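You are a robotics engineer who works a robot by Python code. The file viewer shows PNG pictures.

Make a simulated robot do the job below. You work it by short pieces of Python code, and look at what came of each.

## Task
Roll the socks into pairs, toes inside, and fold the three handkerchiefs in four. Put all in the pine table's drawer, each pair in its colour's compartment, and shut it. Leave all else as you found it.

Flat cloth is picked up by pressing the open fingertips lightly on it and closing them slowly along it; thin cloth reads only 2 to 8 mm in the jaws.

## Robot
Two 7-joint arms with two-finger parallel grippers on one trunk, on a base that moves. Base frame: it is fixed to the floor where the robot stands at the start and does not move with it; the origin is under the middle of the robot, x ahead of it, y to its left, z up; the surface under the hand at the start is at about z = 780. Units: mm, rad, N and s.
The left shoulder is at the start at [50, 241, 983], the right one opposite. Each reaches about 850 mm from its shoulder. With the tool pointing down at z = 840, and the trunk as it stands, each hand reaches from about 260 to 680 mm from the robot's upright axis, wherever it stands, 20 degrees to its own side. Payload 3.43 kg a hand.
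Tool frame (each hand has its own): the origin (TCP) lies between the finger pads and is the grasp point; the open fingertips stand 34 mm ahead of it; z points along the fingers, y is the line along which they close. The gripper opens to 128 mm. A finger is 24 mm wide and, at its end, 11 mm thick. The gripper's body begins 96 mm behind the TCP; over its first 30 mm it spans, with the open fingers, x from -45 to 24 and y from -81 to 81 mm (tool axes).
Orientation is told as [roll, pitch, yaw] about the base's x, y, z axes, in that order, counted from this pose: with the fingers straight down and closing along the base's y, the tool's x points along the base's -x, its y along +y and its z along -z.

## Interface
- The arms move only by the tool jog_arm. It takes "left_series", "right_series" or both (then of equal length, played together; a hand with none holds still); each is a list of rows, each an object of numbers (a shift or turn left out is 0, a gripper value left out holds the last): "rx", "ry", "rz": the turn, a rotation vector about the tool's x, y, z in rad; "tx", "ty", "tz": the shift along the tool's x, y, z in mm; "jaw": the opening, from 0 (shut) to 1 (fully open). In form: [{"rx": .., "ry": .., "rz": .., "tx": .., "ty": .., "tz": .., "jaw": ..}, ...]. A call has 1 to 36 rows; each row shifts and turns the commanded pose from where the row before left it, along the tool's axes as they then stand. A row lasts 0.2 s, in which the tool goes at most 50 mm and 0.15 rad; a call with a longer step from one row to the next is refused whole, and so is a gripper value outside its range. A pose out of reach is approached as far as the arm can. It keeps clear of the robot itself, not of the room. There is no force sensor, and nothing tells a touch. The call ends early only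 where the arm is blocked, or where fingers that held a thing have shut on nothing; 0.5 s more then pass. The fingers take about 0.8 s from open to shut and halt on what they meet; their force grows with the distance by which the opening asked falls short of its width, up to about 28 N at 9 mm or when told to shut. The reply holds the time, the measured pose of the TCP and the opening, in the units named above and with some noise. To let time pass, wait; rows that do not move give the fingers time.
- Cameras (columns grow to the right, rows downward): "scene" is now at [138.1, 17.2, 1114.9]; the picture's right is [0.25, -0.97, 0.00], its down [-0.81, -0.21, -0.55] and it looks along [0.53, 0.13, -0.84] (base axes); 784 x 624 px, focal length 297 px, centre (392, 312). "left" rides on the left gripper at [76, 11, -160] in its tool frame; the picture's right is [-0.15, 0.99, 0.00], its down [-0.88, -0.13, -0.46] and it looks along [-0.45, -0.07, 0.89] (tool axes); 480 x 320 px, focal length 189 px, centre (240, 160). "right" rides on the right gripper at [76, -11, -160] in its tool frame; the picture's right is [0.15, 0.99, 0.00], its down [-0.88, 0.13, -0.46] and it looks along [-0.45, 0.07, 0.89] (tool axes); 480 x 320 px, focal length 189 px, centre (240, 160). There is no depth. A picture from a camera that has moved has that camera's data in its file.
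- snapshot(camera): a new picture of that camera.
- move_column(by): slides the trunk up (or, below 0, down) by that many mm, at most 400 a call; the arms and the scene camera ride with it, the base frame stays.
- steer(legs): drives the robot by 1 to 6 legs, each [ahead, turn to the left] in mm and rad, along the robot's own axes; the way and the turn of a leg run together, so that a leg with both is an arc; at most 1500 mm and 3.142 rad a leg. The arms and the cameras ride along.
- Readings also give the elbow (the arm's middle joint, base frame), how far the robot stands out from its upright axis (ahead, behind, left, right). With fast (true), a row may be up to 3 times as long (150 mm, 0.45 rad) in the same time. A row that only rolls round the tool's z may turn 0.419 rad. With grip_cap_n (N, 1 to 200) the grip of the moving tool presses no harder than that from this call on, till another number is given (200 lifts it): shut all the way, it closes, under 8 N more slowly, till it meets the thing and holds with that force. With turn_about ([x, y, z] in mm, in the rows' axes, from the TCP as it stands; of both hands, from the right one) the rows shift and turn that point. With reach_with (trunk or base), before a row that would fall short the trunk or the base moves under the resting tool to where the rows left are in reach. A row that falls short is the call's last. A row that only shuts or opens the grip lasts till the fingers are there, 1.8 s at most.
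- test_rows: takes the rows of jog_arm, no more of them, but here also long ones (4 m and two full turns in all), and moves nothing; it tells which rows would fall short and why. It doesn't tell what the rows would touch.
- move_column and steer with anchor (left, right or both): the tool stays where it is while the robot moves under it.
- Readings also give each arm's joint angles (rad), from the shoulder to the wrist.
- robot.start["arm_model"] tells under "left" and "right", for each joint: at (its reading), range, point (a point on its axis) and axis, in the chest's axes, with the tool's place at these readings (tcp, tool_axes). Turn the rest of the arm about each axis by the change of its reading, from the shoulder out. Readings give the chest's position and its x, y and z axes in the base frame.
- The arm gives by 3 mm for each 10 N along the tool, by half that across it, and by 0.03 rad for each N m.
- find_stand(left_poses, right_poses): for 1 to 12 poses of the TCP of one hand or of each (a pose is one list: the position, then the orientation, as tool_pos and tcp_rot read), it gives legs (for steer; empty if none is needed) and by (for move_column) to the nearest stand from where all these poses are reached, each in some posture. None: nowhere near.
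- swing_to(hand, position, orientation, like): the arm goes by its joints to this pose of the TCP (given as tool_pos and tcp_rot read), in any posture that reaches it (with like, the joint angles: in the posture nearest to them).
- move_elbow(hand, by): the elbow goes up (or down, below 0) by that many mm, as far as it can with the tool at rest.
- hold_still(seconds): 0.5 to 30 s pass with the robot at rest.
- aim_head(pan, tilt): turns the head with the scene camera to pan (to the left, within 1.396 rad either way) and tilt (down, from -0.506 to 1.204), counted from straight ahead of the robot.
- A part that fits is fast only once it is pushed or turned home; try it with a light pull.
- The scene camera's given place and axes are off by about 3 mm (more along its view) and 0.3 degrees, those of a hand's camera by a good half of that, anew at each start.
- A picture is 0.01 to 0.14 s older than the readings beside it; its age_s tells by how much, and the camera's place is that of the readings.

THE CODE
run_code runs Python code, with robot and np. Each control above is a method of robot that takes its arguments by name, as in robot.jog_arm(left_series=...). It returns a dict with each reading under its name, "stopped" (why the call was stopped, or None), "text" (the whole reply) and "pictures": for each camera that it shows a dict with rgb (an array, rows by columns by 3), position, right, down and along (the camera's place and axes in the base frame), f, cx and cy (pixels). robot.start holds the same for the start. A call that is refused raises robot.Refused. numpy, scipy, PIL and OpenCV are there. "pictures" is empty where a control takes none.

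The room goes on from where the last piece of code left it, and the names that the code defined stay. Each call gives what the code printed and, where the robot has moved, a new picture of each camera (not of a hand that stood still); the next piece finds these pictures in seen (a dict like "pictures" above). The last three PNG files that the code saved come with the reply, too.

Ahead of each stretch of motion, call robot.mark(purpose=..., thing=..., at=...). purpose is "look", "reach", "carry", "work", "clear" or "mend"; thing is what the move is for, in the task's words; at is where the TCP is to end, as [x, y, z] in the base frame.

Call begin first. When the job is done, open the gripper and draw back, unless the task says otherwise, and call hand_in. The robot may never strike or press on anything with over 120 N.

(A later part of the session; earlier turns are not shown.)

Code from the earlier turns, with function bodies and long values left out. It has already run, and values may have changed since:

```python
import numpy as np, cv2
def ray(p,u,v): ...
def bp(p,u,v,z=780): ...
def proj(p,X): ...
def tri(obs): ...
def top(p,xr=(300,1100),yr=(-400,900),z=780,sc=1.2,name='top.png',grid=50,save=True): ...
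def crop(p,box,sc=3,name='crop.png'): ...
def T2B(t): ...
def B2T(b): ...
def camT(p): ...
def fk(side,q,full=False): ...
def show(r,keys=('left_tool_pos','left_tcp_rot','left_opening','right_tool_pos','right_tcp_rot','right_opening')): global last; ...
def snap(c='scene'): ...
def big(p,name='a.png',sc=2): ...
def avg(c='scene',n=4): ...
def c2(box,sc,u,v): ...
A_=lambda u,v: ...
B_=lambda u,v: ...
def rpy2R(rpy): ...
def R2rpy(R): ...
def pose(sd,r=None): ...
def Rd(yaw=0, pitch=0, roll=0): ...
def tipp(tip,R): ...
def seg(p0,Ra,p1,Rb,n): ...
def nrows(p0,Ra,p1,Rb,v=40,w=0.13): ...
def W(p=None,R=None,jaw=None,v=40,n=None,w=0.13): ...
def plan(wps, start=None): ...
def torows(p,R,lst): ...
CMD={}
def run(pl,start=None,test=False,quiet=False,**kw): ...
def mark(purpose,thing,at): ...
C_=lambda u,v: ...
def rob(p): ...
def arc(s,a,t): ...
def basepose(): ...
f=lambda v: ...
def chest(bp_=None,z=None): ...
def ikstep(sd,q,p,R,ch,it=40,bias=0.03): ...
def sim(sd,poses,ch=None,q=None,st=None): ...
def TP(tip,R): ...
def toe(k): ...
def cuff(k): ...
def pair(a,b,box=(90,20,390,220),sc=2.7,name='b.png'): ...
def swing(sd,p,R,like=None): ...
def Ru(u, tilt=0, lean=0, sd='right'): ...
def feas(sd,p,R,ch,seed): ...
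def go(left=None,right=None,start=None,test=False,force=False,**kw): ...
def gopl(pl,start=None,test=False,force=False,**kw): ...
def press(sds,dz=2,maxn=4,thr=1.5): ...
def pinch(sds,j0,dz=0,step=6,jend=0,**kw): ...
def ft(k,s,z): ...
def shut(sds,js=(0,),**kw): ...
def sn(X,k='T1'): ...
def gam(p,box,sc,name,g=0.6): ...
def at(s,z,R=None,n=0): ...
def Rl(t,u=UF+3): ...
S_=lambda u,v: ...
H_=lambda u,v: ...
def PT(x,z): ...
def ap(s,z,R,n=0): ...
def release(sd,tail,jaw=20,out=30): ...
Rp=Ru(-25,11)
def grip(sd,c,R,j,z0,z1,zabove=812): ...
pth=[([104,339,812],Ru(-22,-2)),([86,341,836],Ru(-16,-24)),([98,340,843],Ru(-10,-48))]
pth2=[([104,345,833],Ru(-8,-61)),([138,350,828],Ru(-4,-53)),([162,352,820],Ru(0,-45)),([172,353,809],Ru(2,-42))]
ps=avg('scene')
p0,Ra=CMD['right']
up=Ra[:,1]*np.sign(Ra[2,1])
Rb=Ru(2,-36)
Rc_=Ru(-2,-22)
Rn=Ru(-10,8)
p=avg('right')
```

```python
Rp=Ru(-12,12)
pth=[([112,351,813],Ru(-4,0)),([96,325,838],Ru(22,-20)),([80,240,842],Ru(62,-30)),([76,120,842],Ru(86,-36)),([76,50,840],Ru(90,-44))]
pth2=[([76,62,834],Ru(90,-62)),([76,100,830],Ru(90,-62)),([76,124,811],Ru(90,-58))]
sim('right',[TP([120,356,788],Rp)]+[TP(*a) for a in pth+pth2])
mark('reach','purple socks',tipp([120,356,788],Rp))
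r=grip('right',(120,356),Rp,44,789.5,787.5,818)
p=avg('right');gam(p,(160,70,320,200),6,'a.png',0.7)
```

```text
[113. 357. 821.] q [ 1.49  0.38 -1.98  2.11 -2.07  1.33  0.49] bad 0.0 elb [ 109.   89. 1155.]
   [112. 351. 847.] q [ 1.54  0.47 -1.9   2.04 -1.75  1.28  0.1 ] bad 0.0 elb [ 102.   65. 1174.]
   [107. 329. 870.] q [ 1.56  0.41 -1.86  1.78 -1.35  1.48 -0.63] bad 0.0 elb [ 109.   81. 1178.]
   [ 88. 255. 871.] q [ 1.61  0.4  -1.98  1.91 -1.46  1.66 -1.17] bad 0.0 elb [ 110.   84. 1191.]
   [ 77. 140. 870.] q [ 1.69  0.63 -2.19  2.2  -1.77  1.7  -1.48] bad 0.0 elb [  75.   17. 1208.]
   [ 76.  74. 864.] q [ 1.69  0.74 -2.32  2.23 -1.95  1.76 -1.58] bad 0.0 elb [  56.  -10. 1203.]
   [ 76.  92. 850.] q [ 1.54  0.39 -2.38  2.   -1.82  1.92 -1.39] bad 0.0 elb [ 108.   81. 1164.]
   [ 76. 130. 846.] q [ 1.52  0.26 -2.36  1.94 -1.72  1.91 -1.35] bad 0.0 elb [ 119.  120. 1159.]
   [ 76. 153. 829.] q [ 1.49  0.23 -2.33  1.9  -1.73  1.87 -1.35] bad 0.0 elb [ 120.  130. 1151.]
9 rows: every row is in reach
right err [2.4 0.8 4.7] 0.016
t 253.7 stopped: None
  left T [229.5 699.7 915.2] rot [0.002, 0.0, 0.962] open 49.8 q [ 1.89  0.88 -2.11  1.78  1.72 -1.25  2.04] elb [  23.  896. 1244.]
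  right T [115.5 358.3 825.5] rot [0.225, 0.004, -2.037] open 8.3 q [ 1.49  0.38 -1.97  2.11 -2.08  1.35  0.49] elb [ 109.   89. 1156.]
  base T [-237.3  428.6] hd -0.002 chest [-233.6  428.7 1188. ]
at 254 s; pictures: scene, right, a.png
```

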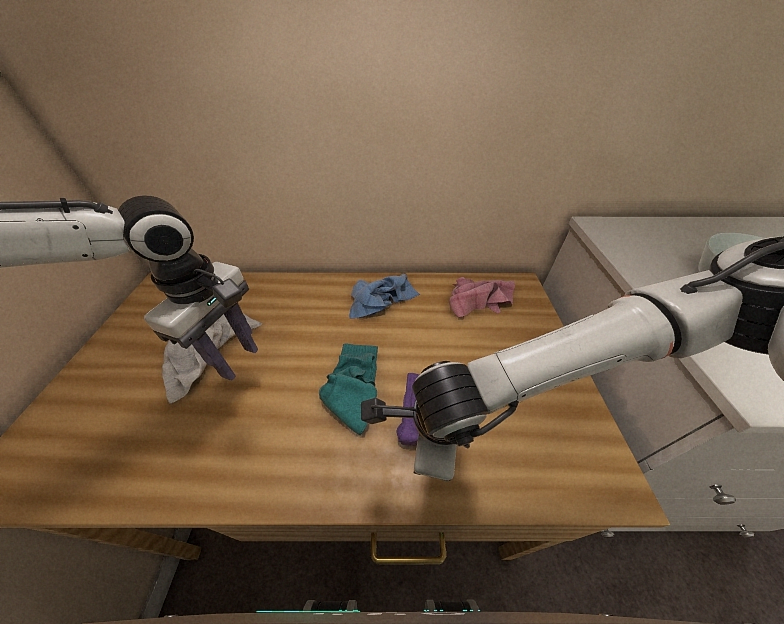

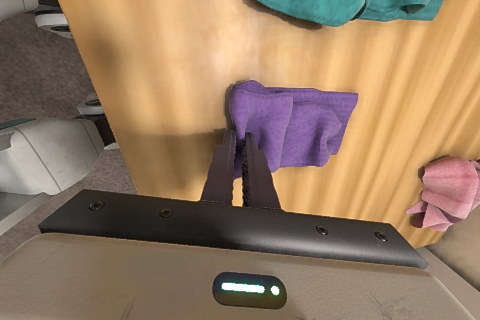

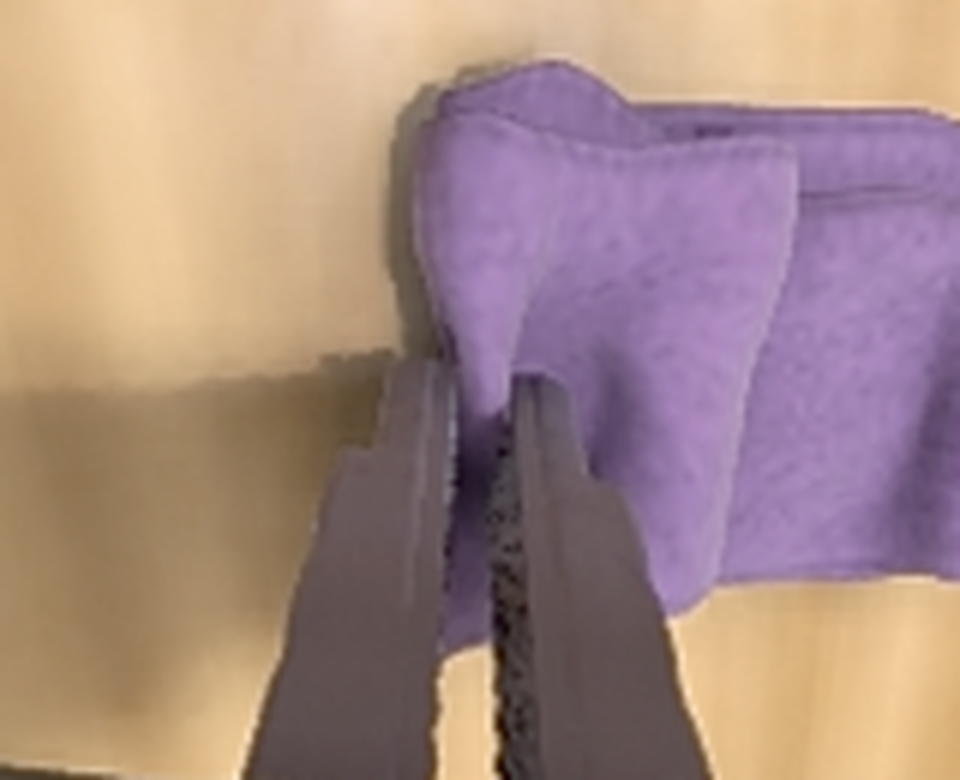

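```python
pth=[([112,351,815],Ru(-4,0)),([96,325,840],Ru(22,-18)),([80,240,844],Ru(62,-30)),([76,130,845],Ru(86,-40)),([76,56,845],Ru(90,-54))]
mark('carry','purple socks',tipp([76,130,811],Ru(90,-58)))
r=go(right=[W(tipp(t,R),R,v=35) for t,R in pth],start=dict(CMD))
p=avg('right');gam(p,(140,30,380,220),5,'b.png',0.7);ps=avg('scene');gam(ps,(480,380,700,540),5,'a.png',0.7)
```

```text
19 rows: every row is in reach
right err [ 0.6  0.4 -0.1] 0.005
t 258.0 stopped: None
  left T [229.8 699.6 914.9] rot [0.003, 0.0, 0.962] open 49.8 q [ 1.88  0.87 -2.12  1.78  1.71 -1.24  2.05] elb [  24.  896. 1247.]
  right T [ 76.6  83.9 864.9] rot [-0.946, 0.0, -0.253] open 7.5 q [ 1.63  0.52 -2.36  2.12 -1.87  1.85 -1.46] elb [  91.   44. 1194.]
  base T [-237.3  428.6] hd -0.002 chest [-233.   428.7 1192.9]
at 258 s; pictures: scene, right, b.png, a.png
```

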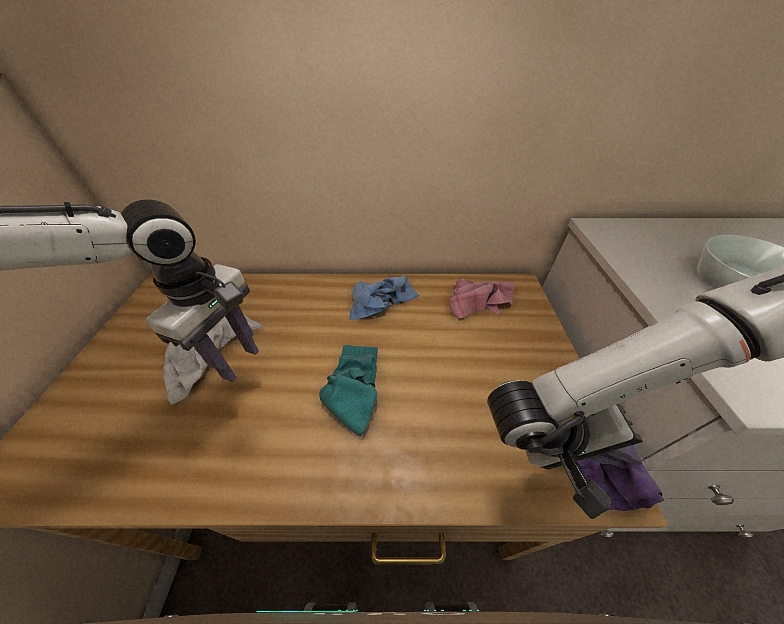

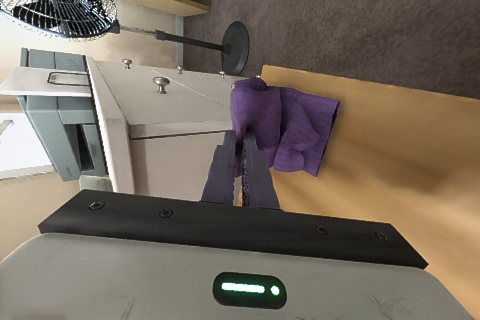

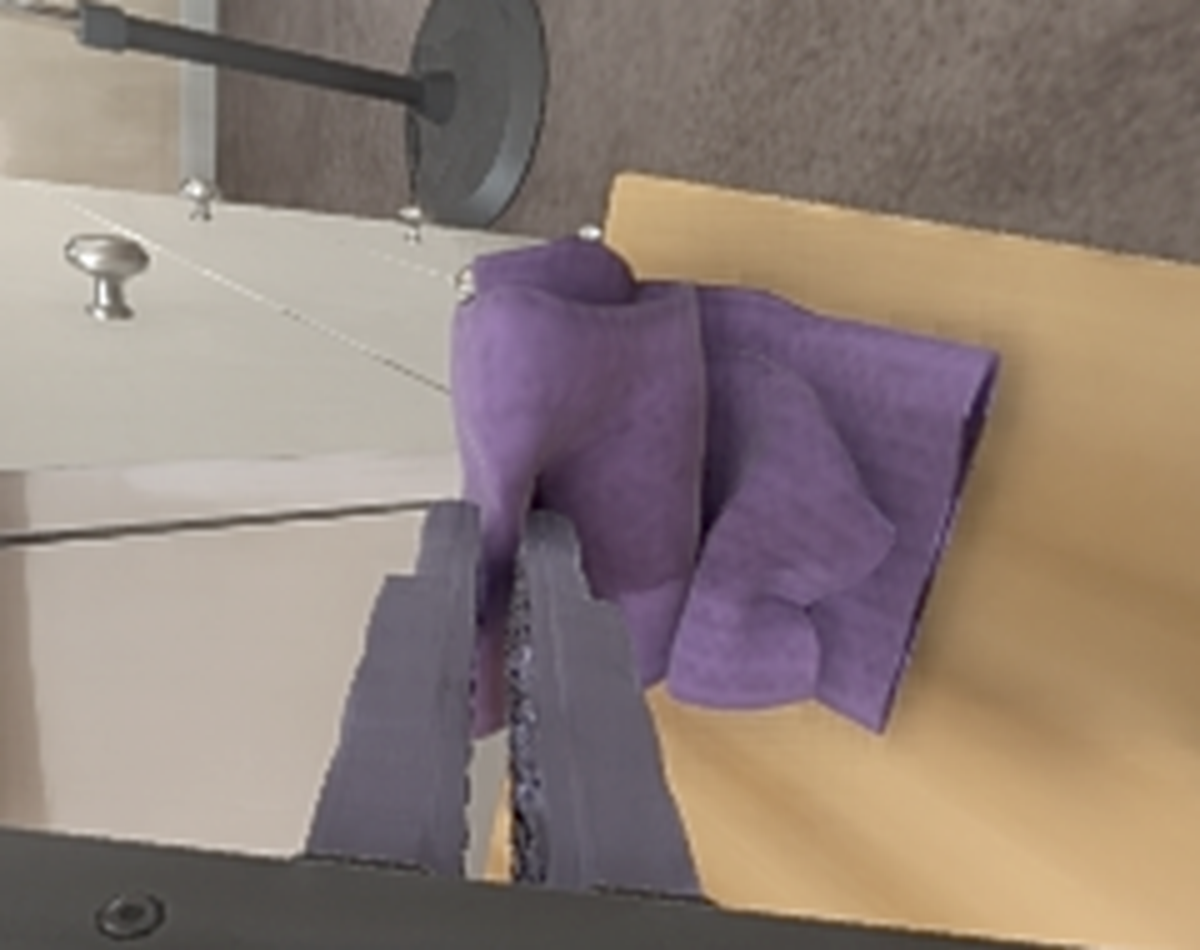

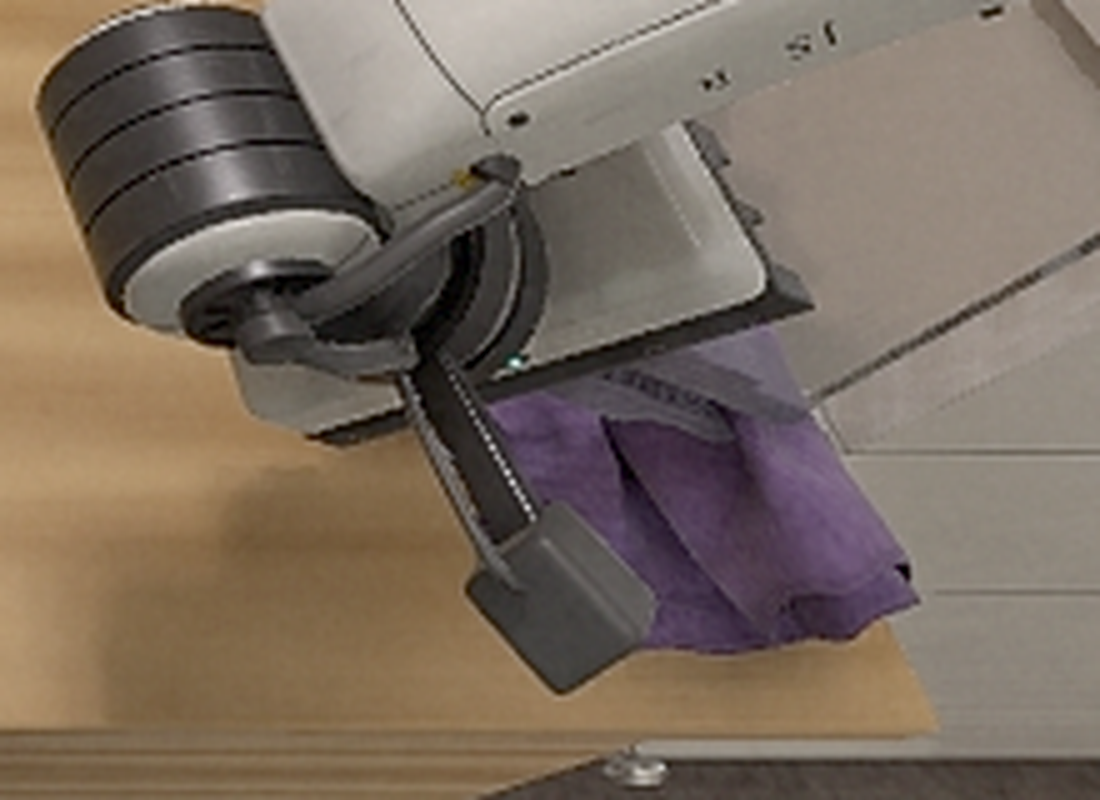

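```python
print(bp(p,339,101,783).round(),bp(p,317,177,783).round(),bp(p,280,120,790).round())
pth2=[([76,72,841],Ru(90,-62)),([76,106,832],Ru(90,-61)),([76,128,813],Ru(90,-58))]
mark('work','purple socks',tipp(*pth2[-1]))
r=go(right=[W(tipp(t,R),R,v=18) for t,R in pth2],start=dict(CMD))
p=avg('right');gam(p,(140,30,380,220),5,'b.png',0.7);ps=avg('scene');gam(ps,(480,380,700,540),5,'a.png',0.7)
```

```text
[ 18. 115. 783.] [ 98. 122. 783.] [ 54.  57. 790.]
6 rows: every row is in reach
right err [ 0.4  0.2 -0.3] 0.005
t 260.0 stopped: None
  left T [229.8 699.6 914.9] rot [0.003, 0.0, 0.962] open 49.8 q [ 1.88  0.87 -2.12  1.78  1.71 -1.24  2.05] elb [  24.  896. 1248.]
  right T [ 76.4 157.  830.7] rot [-1.016, -0.003, -0.257] open 7.5 q [ 1.48  0.21 -2.33  1.88 -1.72  1.87 -1.35] elb [ 119.  135. 1152.]
  base T [-237.3  428.6] hd -0.002 chest [-233.   428.6 1193.2]
at 260 s; pictures: scene, right, b.png, a.png
```

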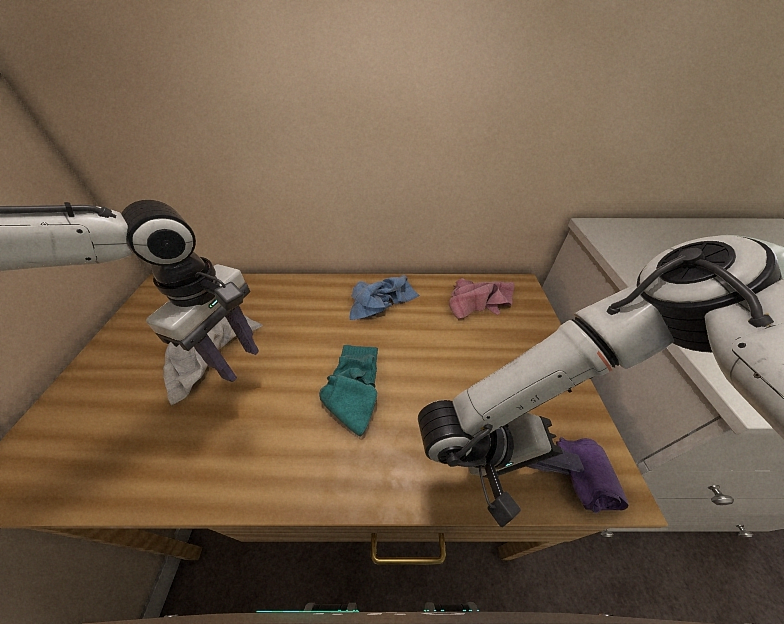

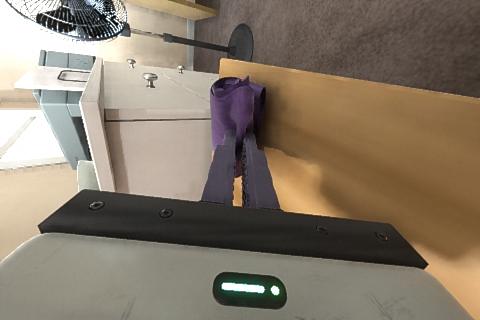

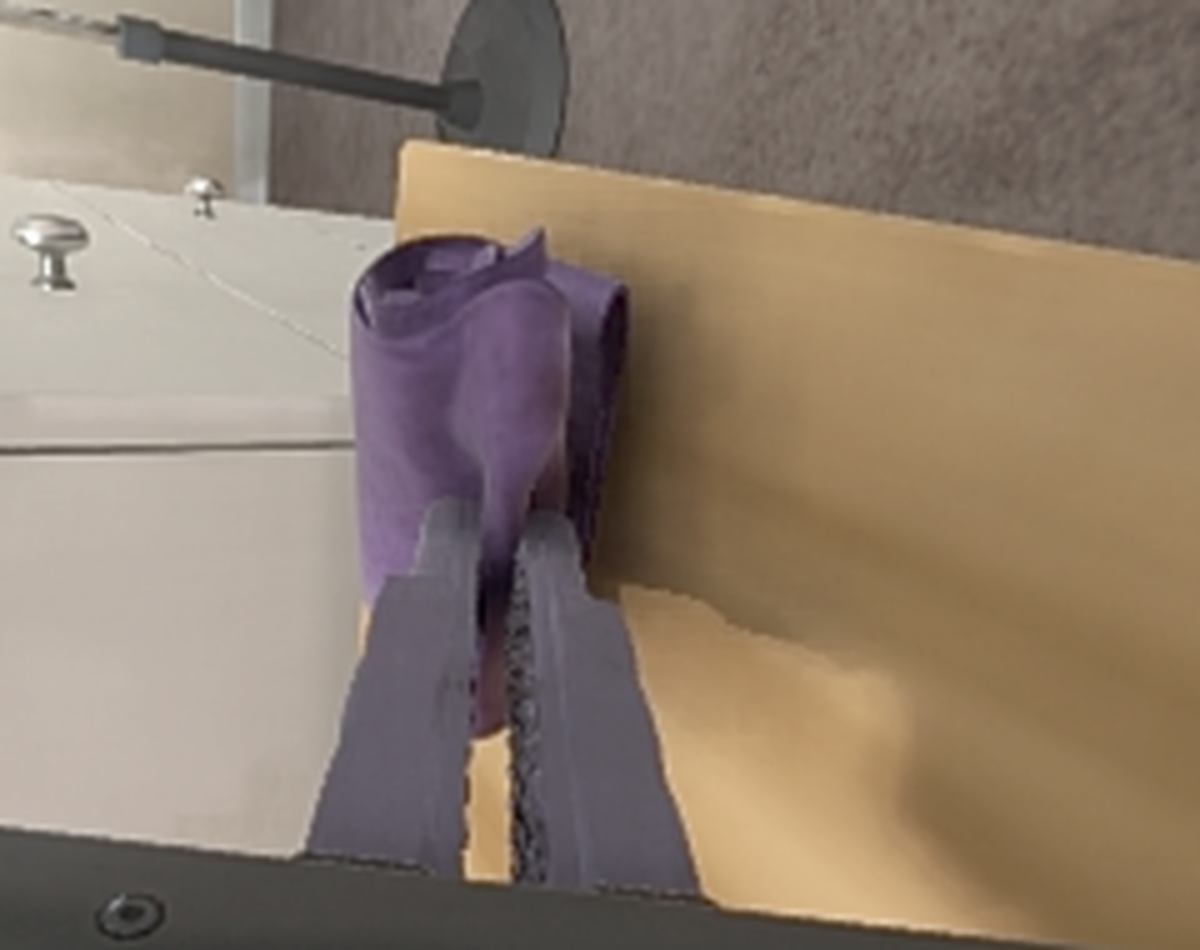

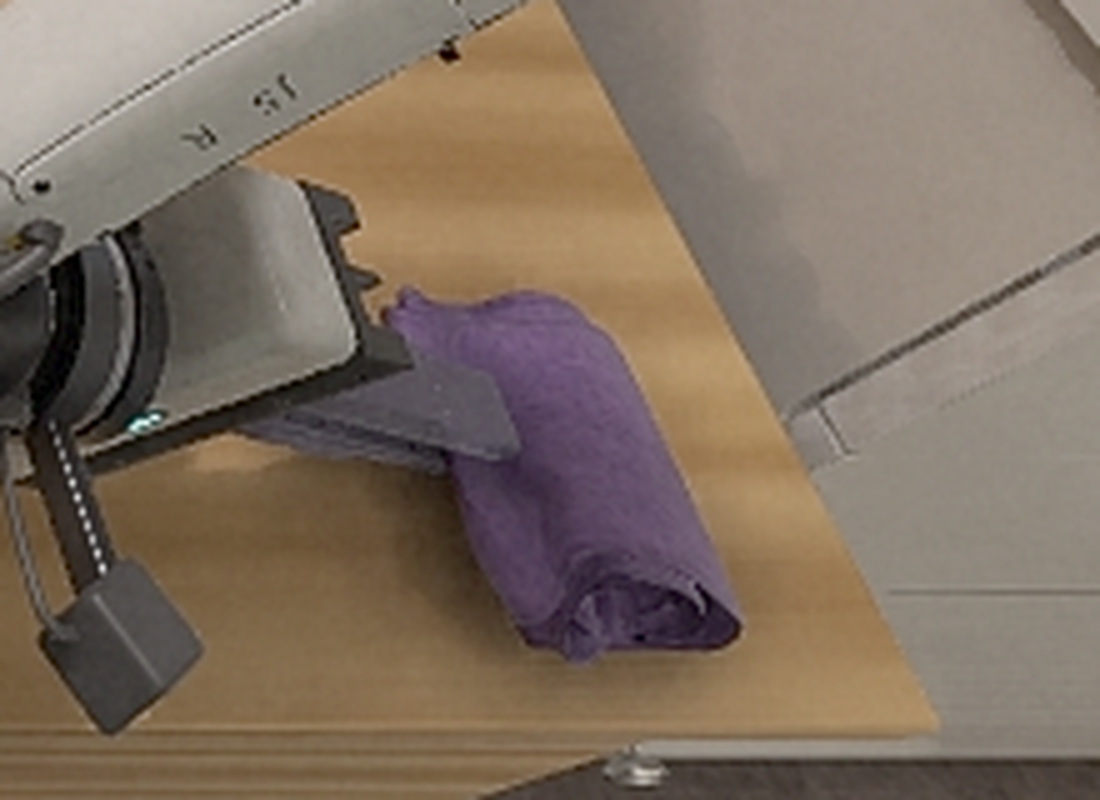

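```python
mark('clear','purple socks',[90,190,880])
p0,Ra=CMD['right'];up=Ra[:,1]*np.sign(Ra[2,1])
r=go(right=[W(p0+up*3+[0,0,-3],Ra,22,n=1),W(p0+up*8+[0,0,-7],Ra,22,n=2),W(p0+up*6-Ra[:,2]*34+[0,0,-8],Ra,24,v=12),W(tipp([100,200,865],Ru(70,-40)),Ru(70,-40),36)],start=dict(CMD),quiet=True)
Rn=Ru(-20,0)
mark('reach','teal socks',tipp([240,490,850],Rn))
r=go(right=[W(tipp([180,360,875],Ru(20,-14)),Ru(20,-14),40,w=0.15),W(tipp([245,480,852],Rn),Rn,40,w=0.15)],start=dict(CMD))
p=avg('right');gam(p,(140,20,340,190),6,'b.png',0.7);top(p,(100,360),(420,620),795,3.6,'c.png',grid=20);ps=avg('scene');gam(ps,(520,400,680,540),5,'a.png',0.7)
```

```text
10 rows: every row is in reach
12 rows: every row is in reach
right err [ 0.6  1.1 -0.9] 0.006
t 265.5 stopped: None
  left T [229.9 699.4 915. ] rot [0.003, 0.0, 0.96] open 49.8 q [ 1.88  0.87 -2.12  1.78  1.71 -1.24  2.05] elb [  24.  896. 1247.]
  right T [245.6 481.1 885.1] rot [0.005, -0.003, -2.178] open 39.4 q [ 1.6  -0.04 -1.86  1.21 -1.44  1.31 -0.  ] elb [ 126.  217. 1196.]
  base T [-237.3  428.6] hd -0.002 chest [-233.1  428.5 1191.5]
at 265 s; pictures: scene, right, b.png, c.png, a.png
```

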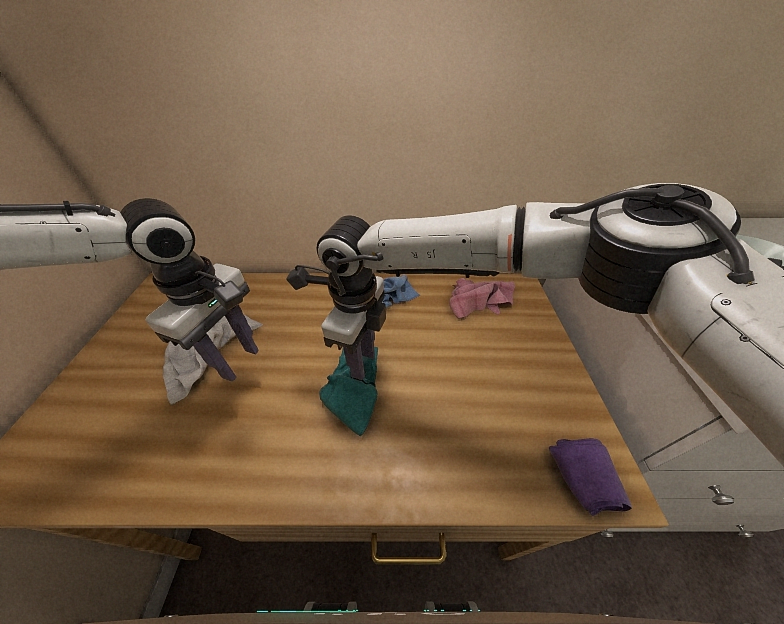

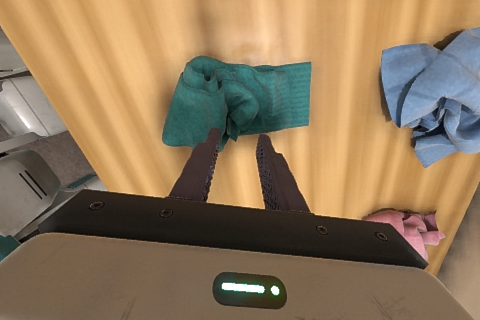

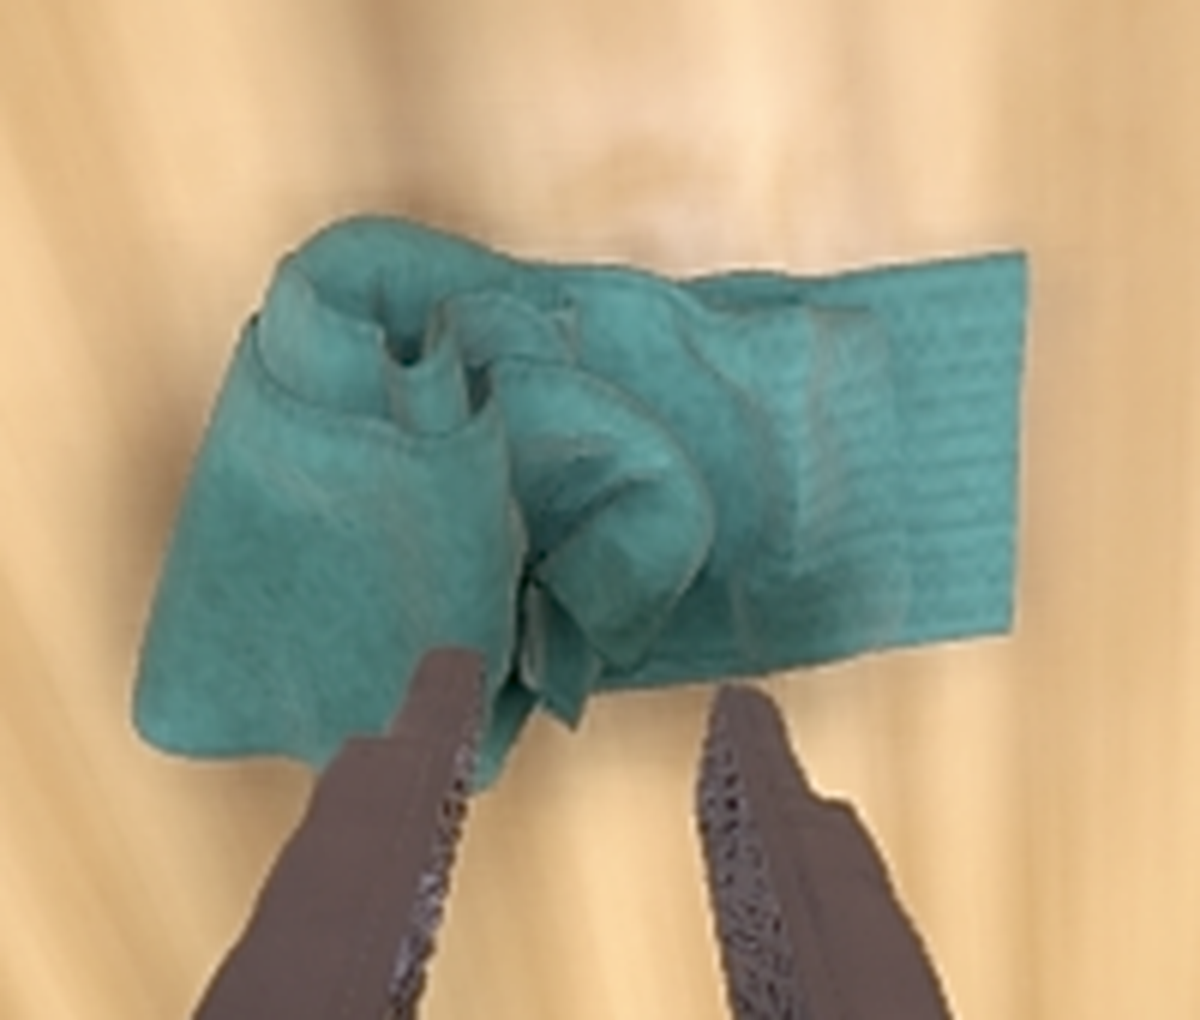

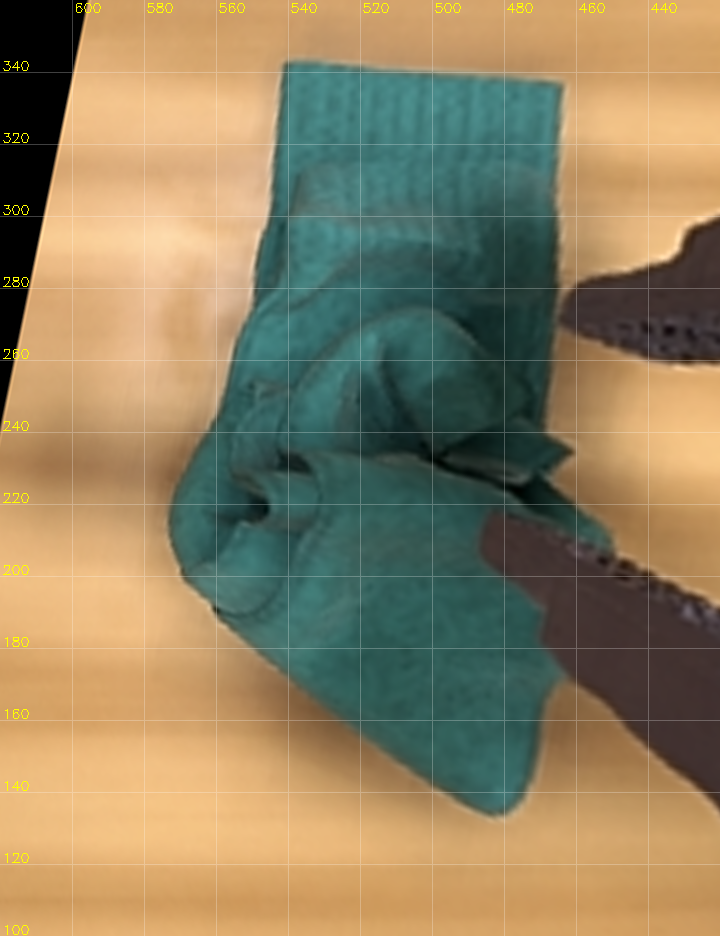

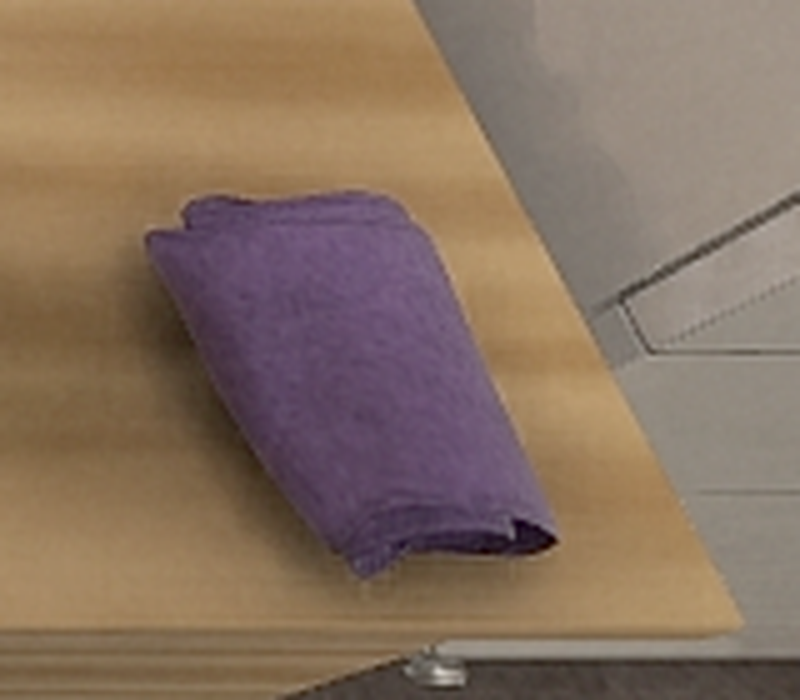

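```python
Rp=Ru(-12,0)
mark('mend','teal socks',tipp([237,505,796],Rp))
c=np.array([237,505.])
r=go(right=[W(tipp([*c,828],Rp),Rp,46,v=25),W(tipp([*c,796],Rp),Rp,46,v=12)],start=dict(CMD))
p=avg('right');gam(p,(160,60,320,200),6,'a.png',0.7)
r=shut(['right'],(0,))
p=avg('right');gam(p,(160,60,320,200),6,'b.png',0.7)
pth=[([225,507,826],Ru(-16,0)),([185,525,856],Ru(-28,0)),([130,556,848],Ru(-46,-14)),([92,584,838],Ru(-56,-36)),([96,578,836],Ru(-58,-58))]
sim('right',[TP(*a) for a in pth]+[TP([132,520,805],Ru(-58,-62))])
```

```text
5 rows: every row is in reach
right err [0.5 0.8 0.5] 0.008
t 267.0 stopped: None
  left T [229.7 699.6 915.1] rot [0.002, 0.0, 0.962] open 49.8 q [ 1.88  0.87 -2.12  1.78  1.71 -1.24  2.05] elb [  24.  896. 1247.]
  right T [237.5 505.8 830.5] rot [0.005, -0.002, -2.042] open 45.4 q [ 1.49 -0.13 -1.91  1.09 -1.49  1.25 -0.14] elb [ 119.  247. 1161.]
  base T [-237.3  428.6] hd -0.002 chest [-233.3  428.6 1191.6]
right err [ 0.3  1.  -0.2] 0.003
t 269.1 stopped: None
  left T [229.6 699.6 915.1] rot [0.002, 0.0, 0.962] open 49.8 q [ 1.88  0.87 -2.12  1.78  1.71 -1.24  2.05] elb [  24.  896. 1247.]
  right T [237.3 506.  829.8] rot [0.002, -0.002, -2.037] open 8.2 q [ 1.49 -0.14 -1.91  1.08 -1.49  1.25 -0.15] elb [ 119.  247. 1160.]
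  base T [-237.3  428.6] hd -0.002 chest [-233.4  428.5 1191.5]
   [225. 507. 860.] q [ 1.55 -0.1  -1.88  1.19 -1.47  1.28 -0.01] bad 0.0 elb [ 123.  237. 1179.]
   [185. 525. 890.] q [ 1.61 -0.11 -1.84  1.33 -1.46  1.32  0.34] bad 0.0 elb [ 122.  240. 1200.]
   [136. 550. 881.] q [ 1.52 -0.04 -1.78  1.42 -1.39  1.21  0.64] bad 0.0 elb [ 125.  219. 1173.]
   [103. 567. 866.] q [ 1.31  0.14 -1.69  1.52 -1.32  0.98  0.63] bad 0.0 elb [ 115.  164. 1110.]
   [111. 554. 854.] q [ 1.04  0.27 -1.5   1.39 -1.06  0.99  0.18] bad 0.0 elb [  79.  124. 1038.]
   [148. 495. 821.] q [ 0.96  0.32 -1.43  1.18 -0.94  1.16 -0.1 ] bad 0.0 elb [  63.  107. 1021.]
at 269 s; pictures: scene, right, a.png, b.png
```

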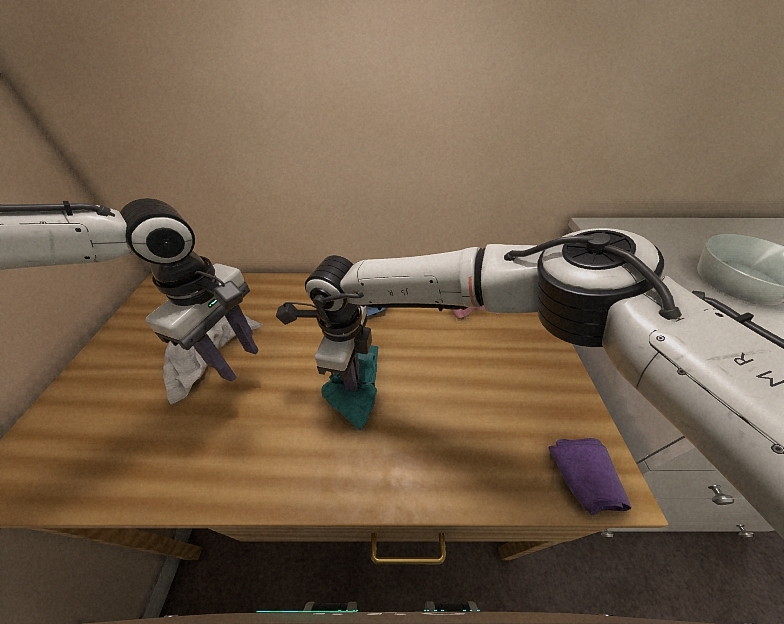

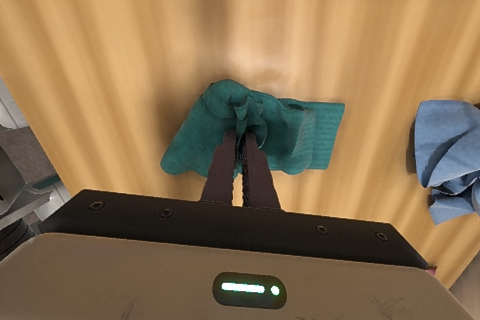

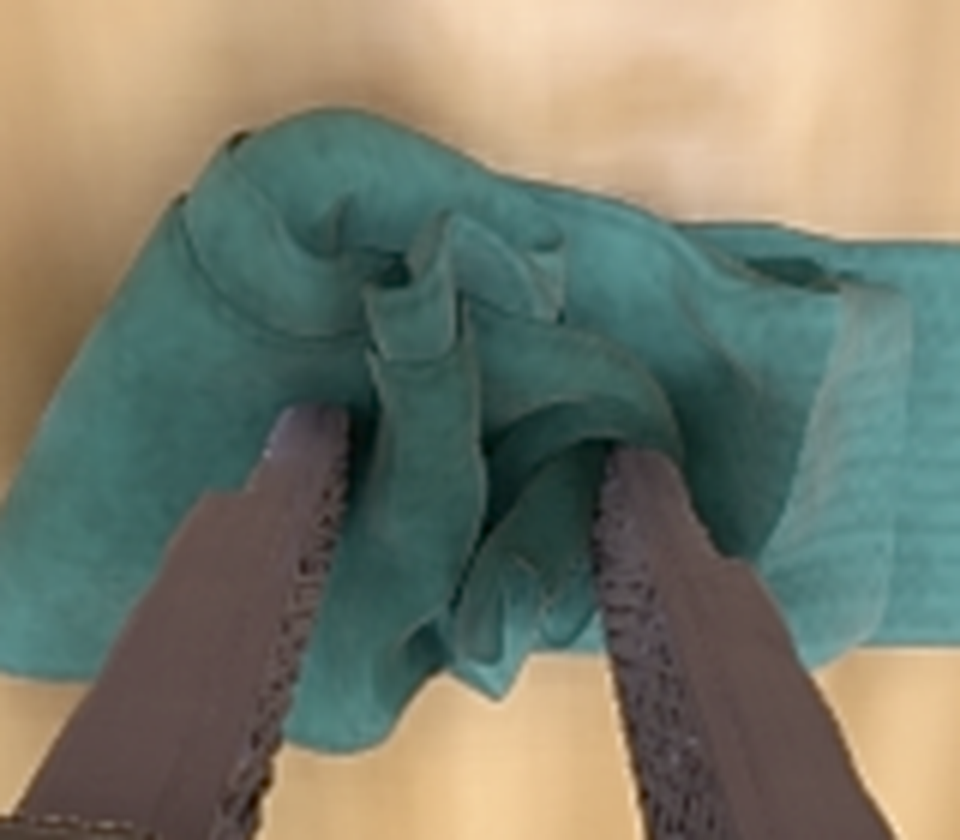

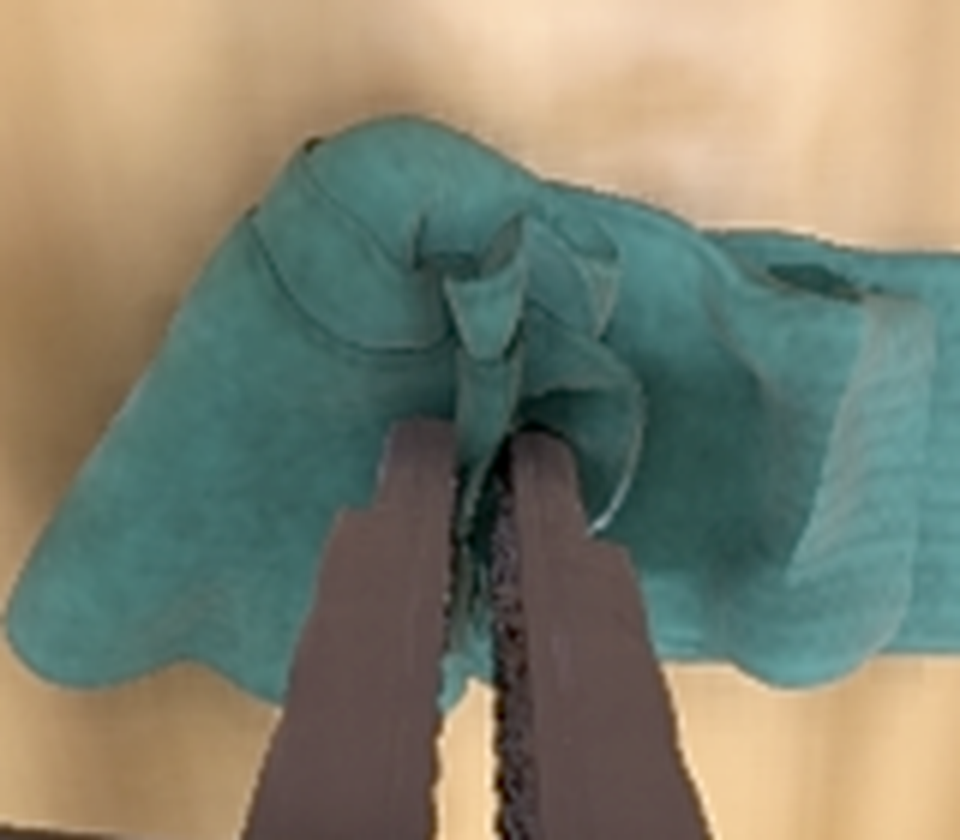

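```python
mark('mend','teal socks',tipp(*pth[-1]))
RL=Ru(-40,0,0,'left')
lp=[W([225,735,915],Ru(-25,0,0,'left'),40),W([210,785,915],Ru(-35,0,0,'left'),40),W([200,810,915],RL,40),W([200,810,915],RL,40)]
r=go(left=lp,right=[W(tipp(t,R),R,v=25) for t,R in pth[:4]],start=dict(CMD))
p=avg('right');gam(p,(140,40,360,220),5,'b.png',0.7);ps=avg('scene');gam(ps,(250,330,430,490),5,'a.png',0.7);big(avg('left'),'c.png',2)
```

```text
13 rows: every row is in reach
left err [ 0.7 -0.5  0.4] 0.004
right err [ 0.8  1.1 -1.8] 0.006
t 272.2 stopped: None
  left T [200.7 809.5 915.4] rot [-0.002, -0.003, 0.616] open 39.8 q [ 1.92  1.19 -2.14  1.81  1.64 -1.31  1.45] elb [ -54.  951. 1228.]
  right T [103.9 568.5 863.7] rot [-0.625, -0.005, -2.807] open 7.7 q [ 1.34  0.12 -1.73  1.5  -1.28  0.95  0.61] elb [ 117.  167. 1119.]
  base T [-237.3  428.6] hd -0.002 chest [-233.   428.8 1192.6]
at 272 s; pictures: scene, right, left, b.png, a.png, c.png
```

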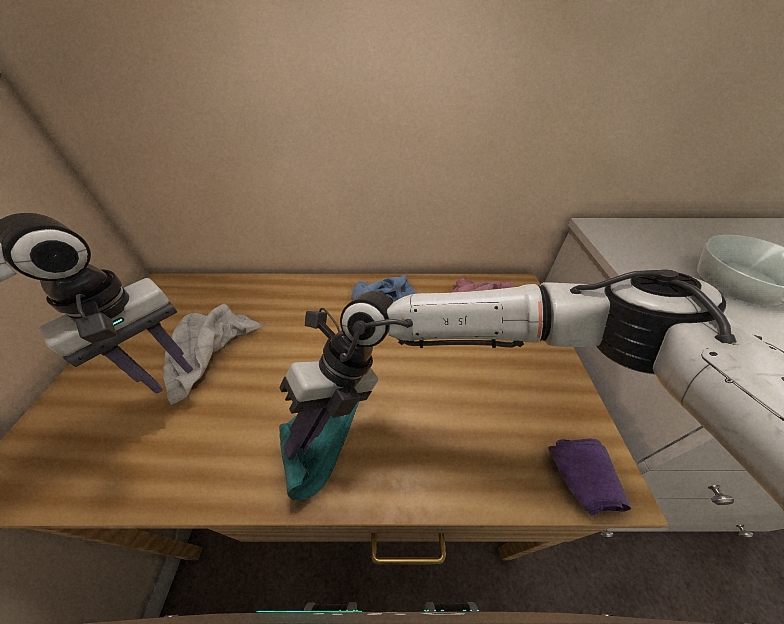

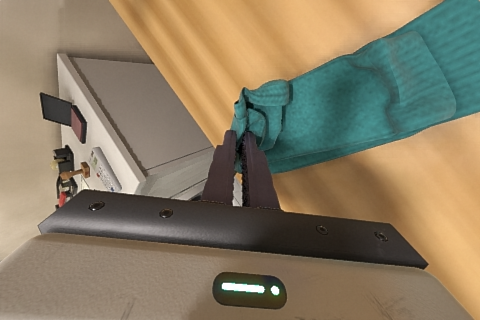

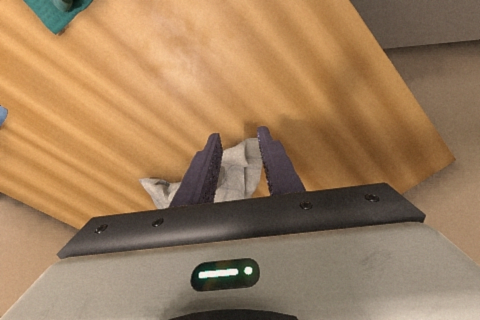

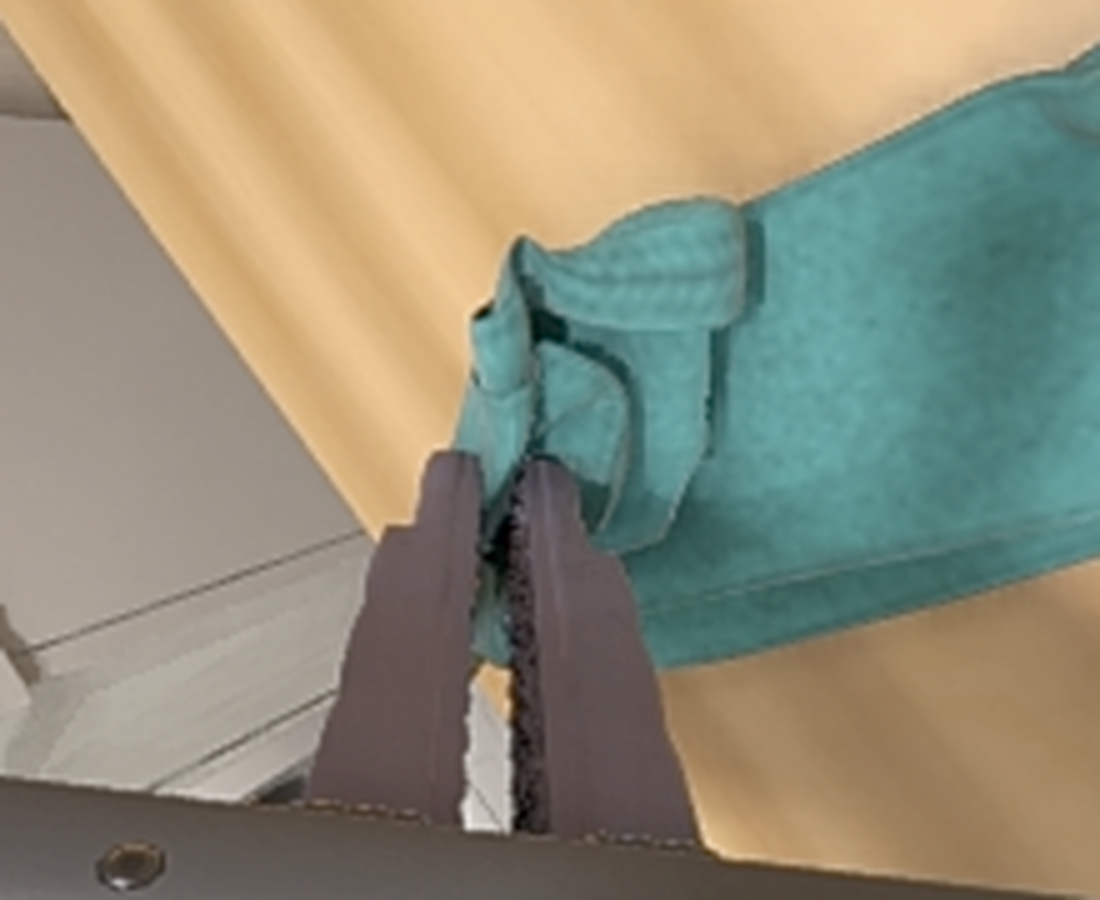

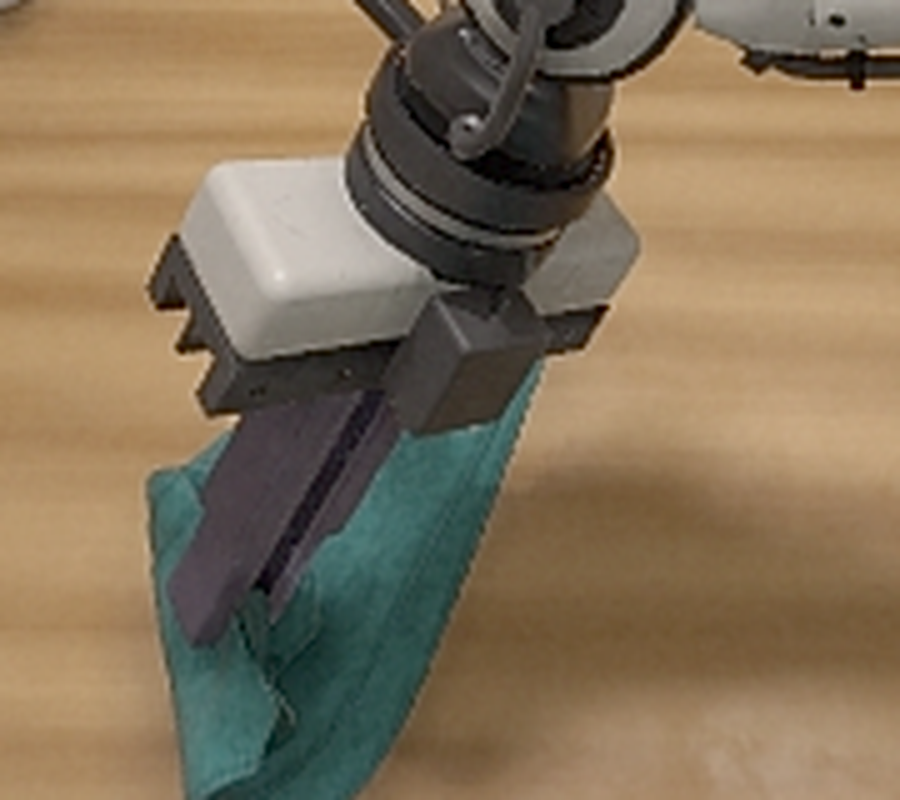

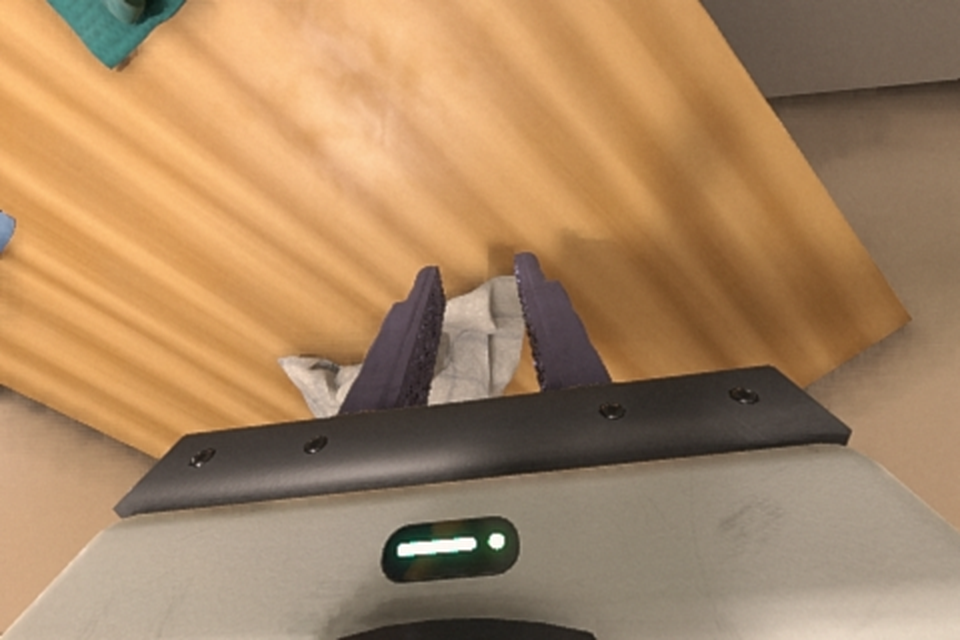

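```python
top(ps,(0,320),(420,680),783,3,'a.png',grid=20);top(p,(0,320),(420,680),783,3,'b.png',grid=20);gam(ps,(260,390,380,520),7,'c.png',0.6)
```

```text
at 272 s; pictures: a.png, b.png, c.png
```

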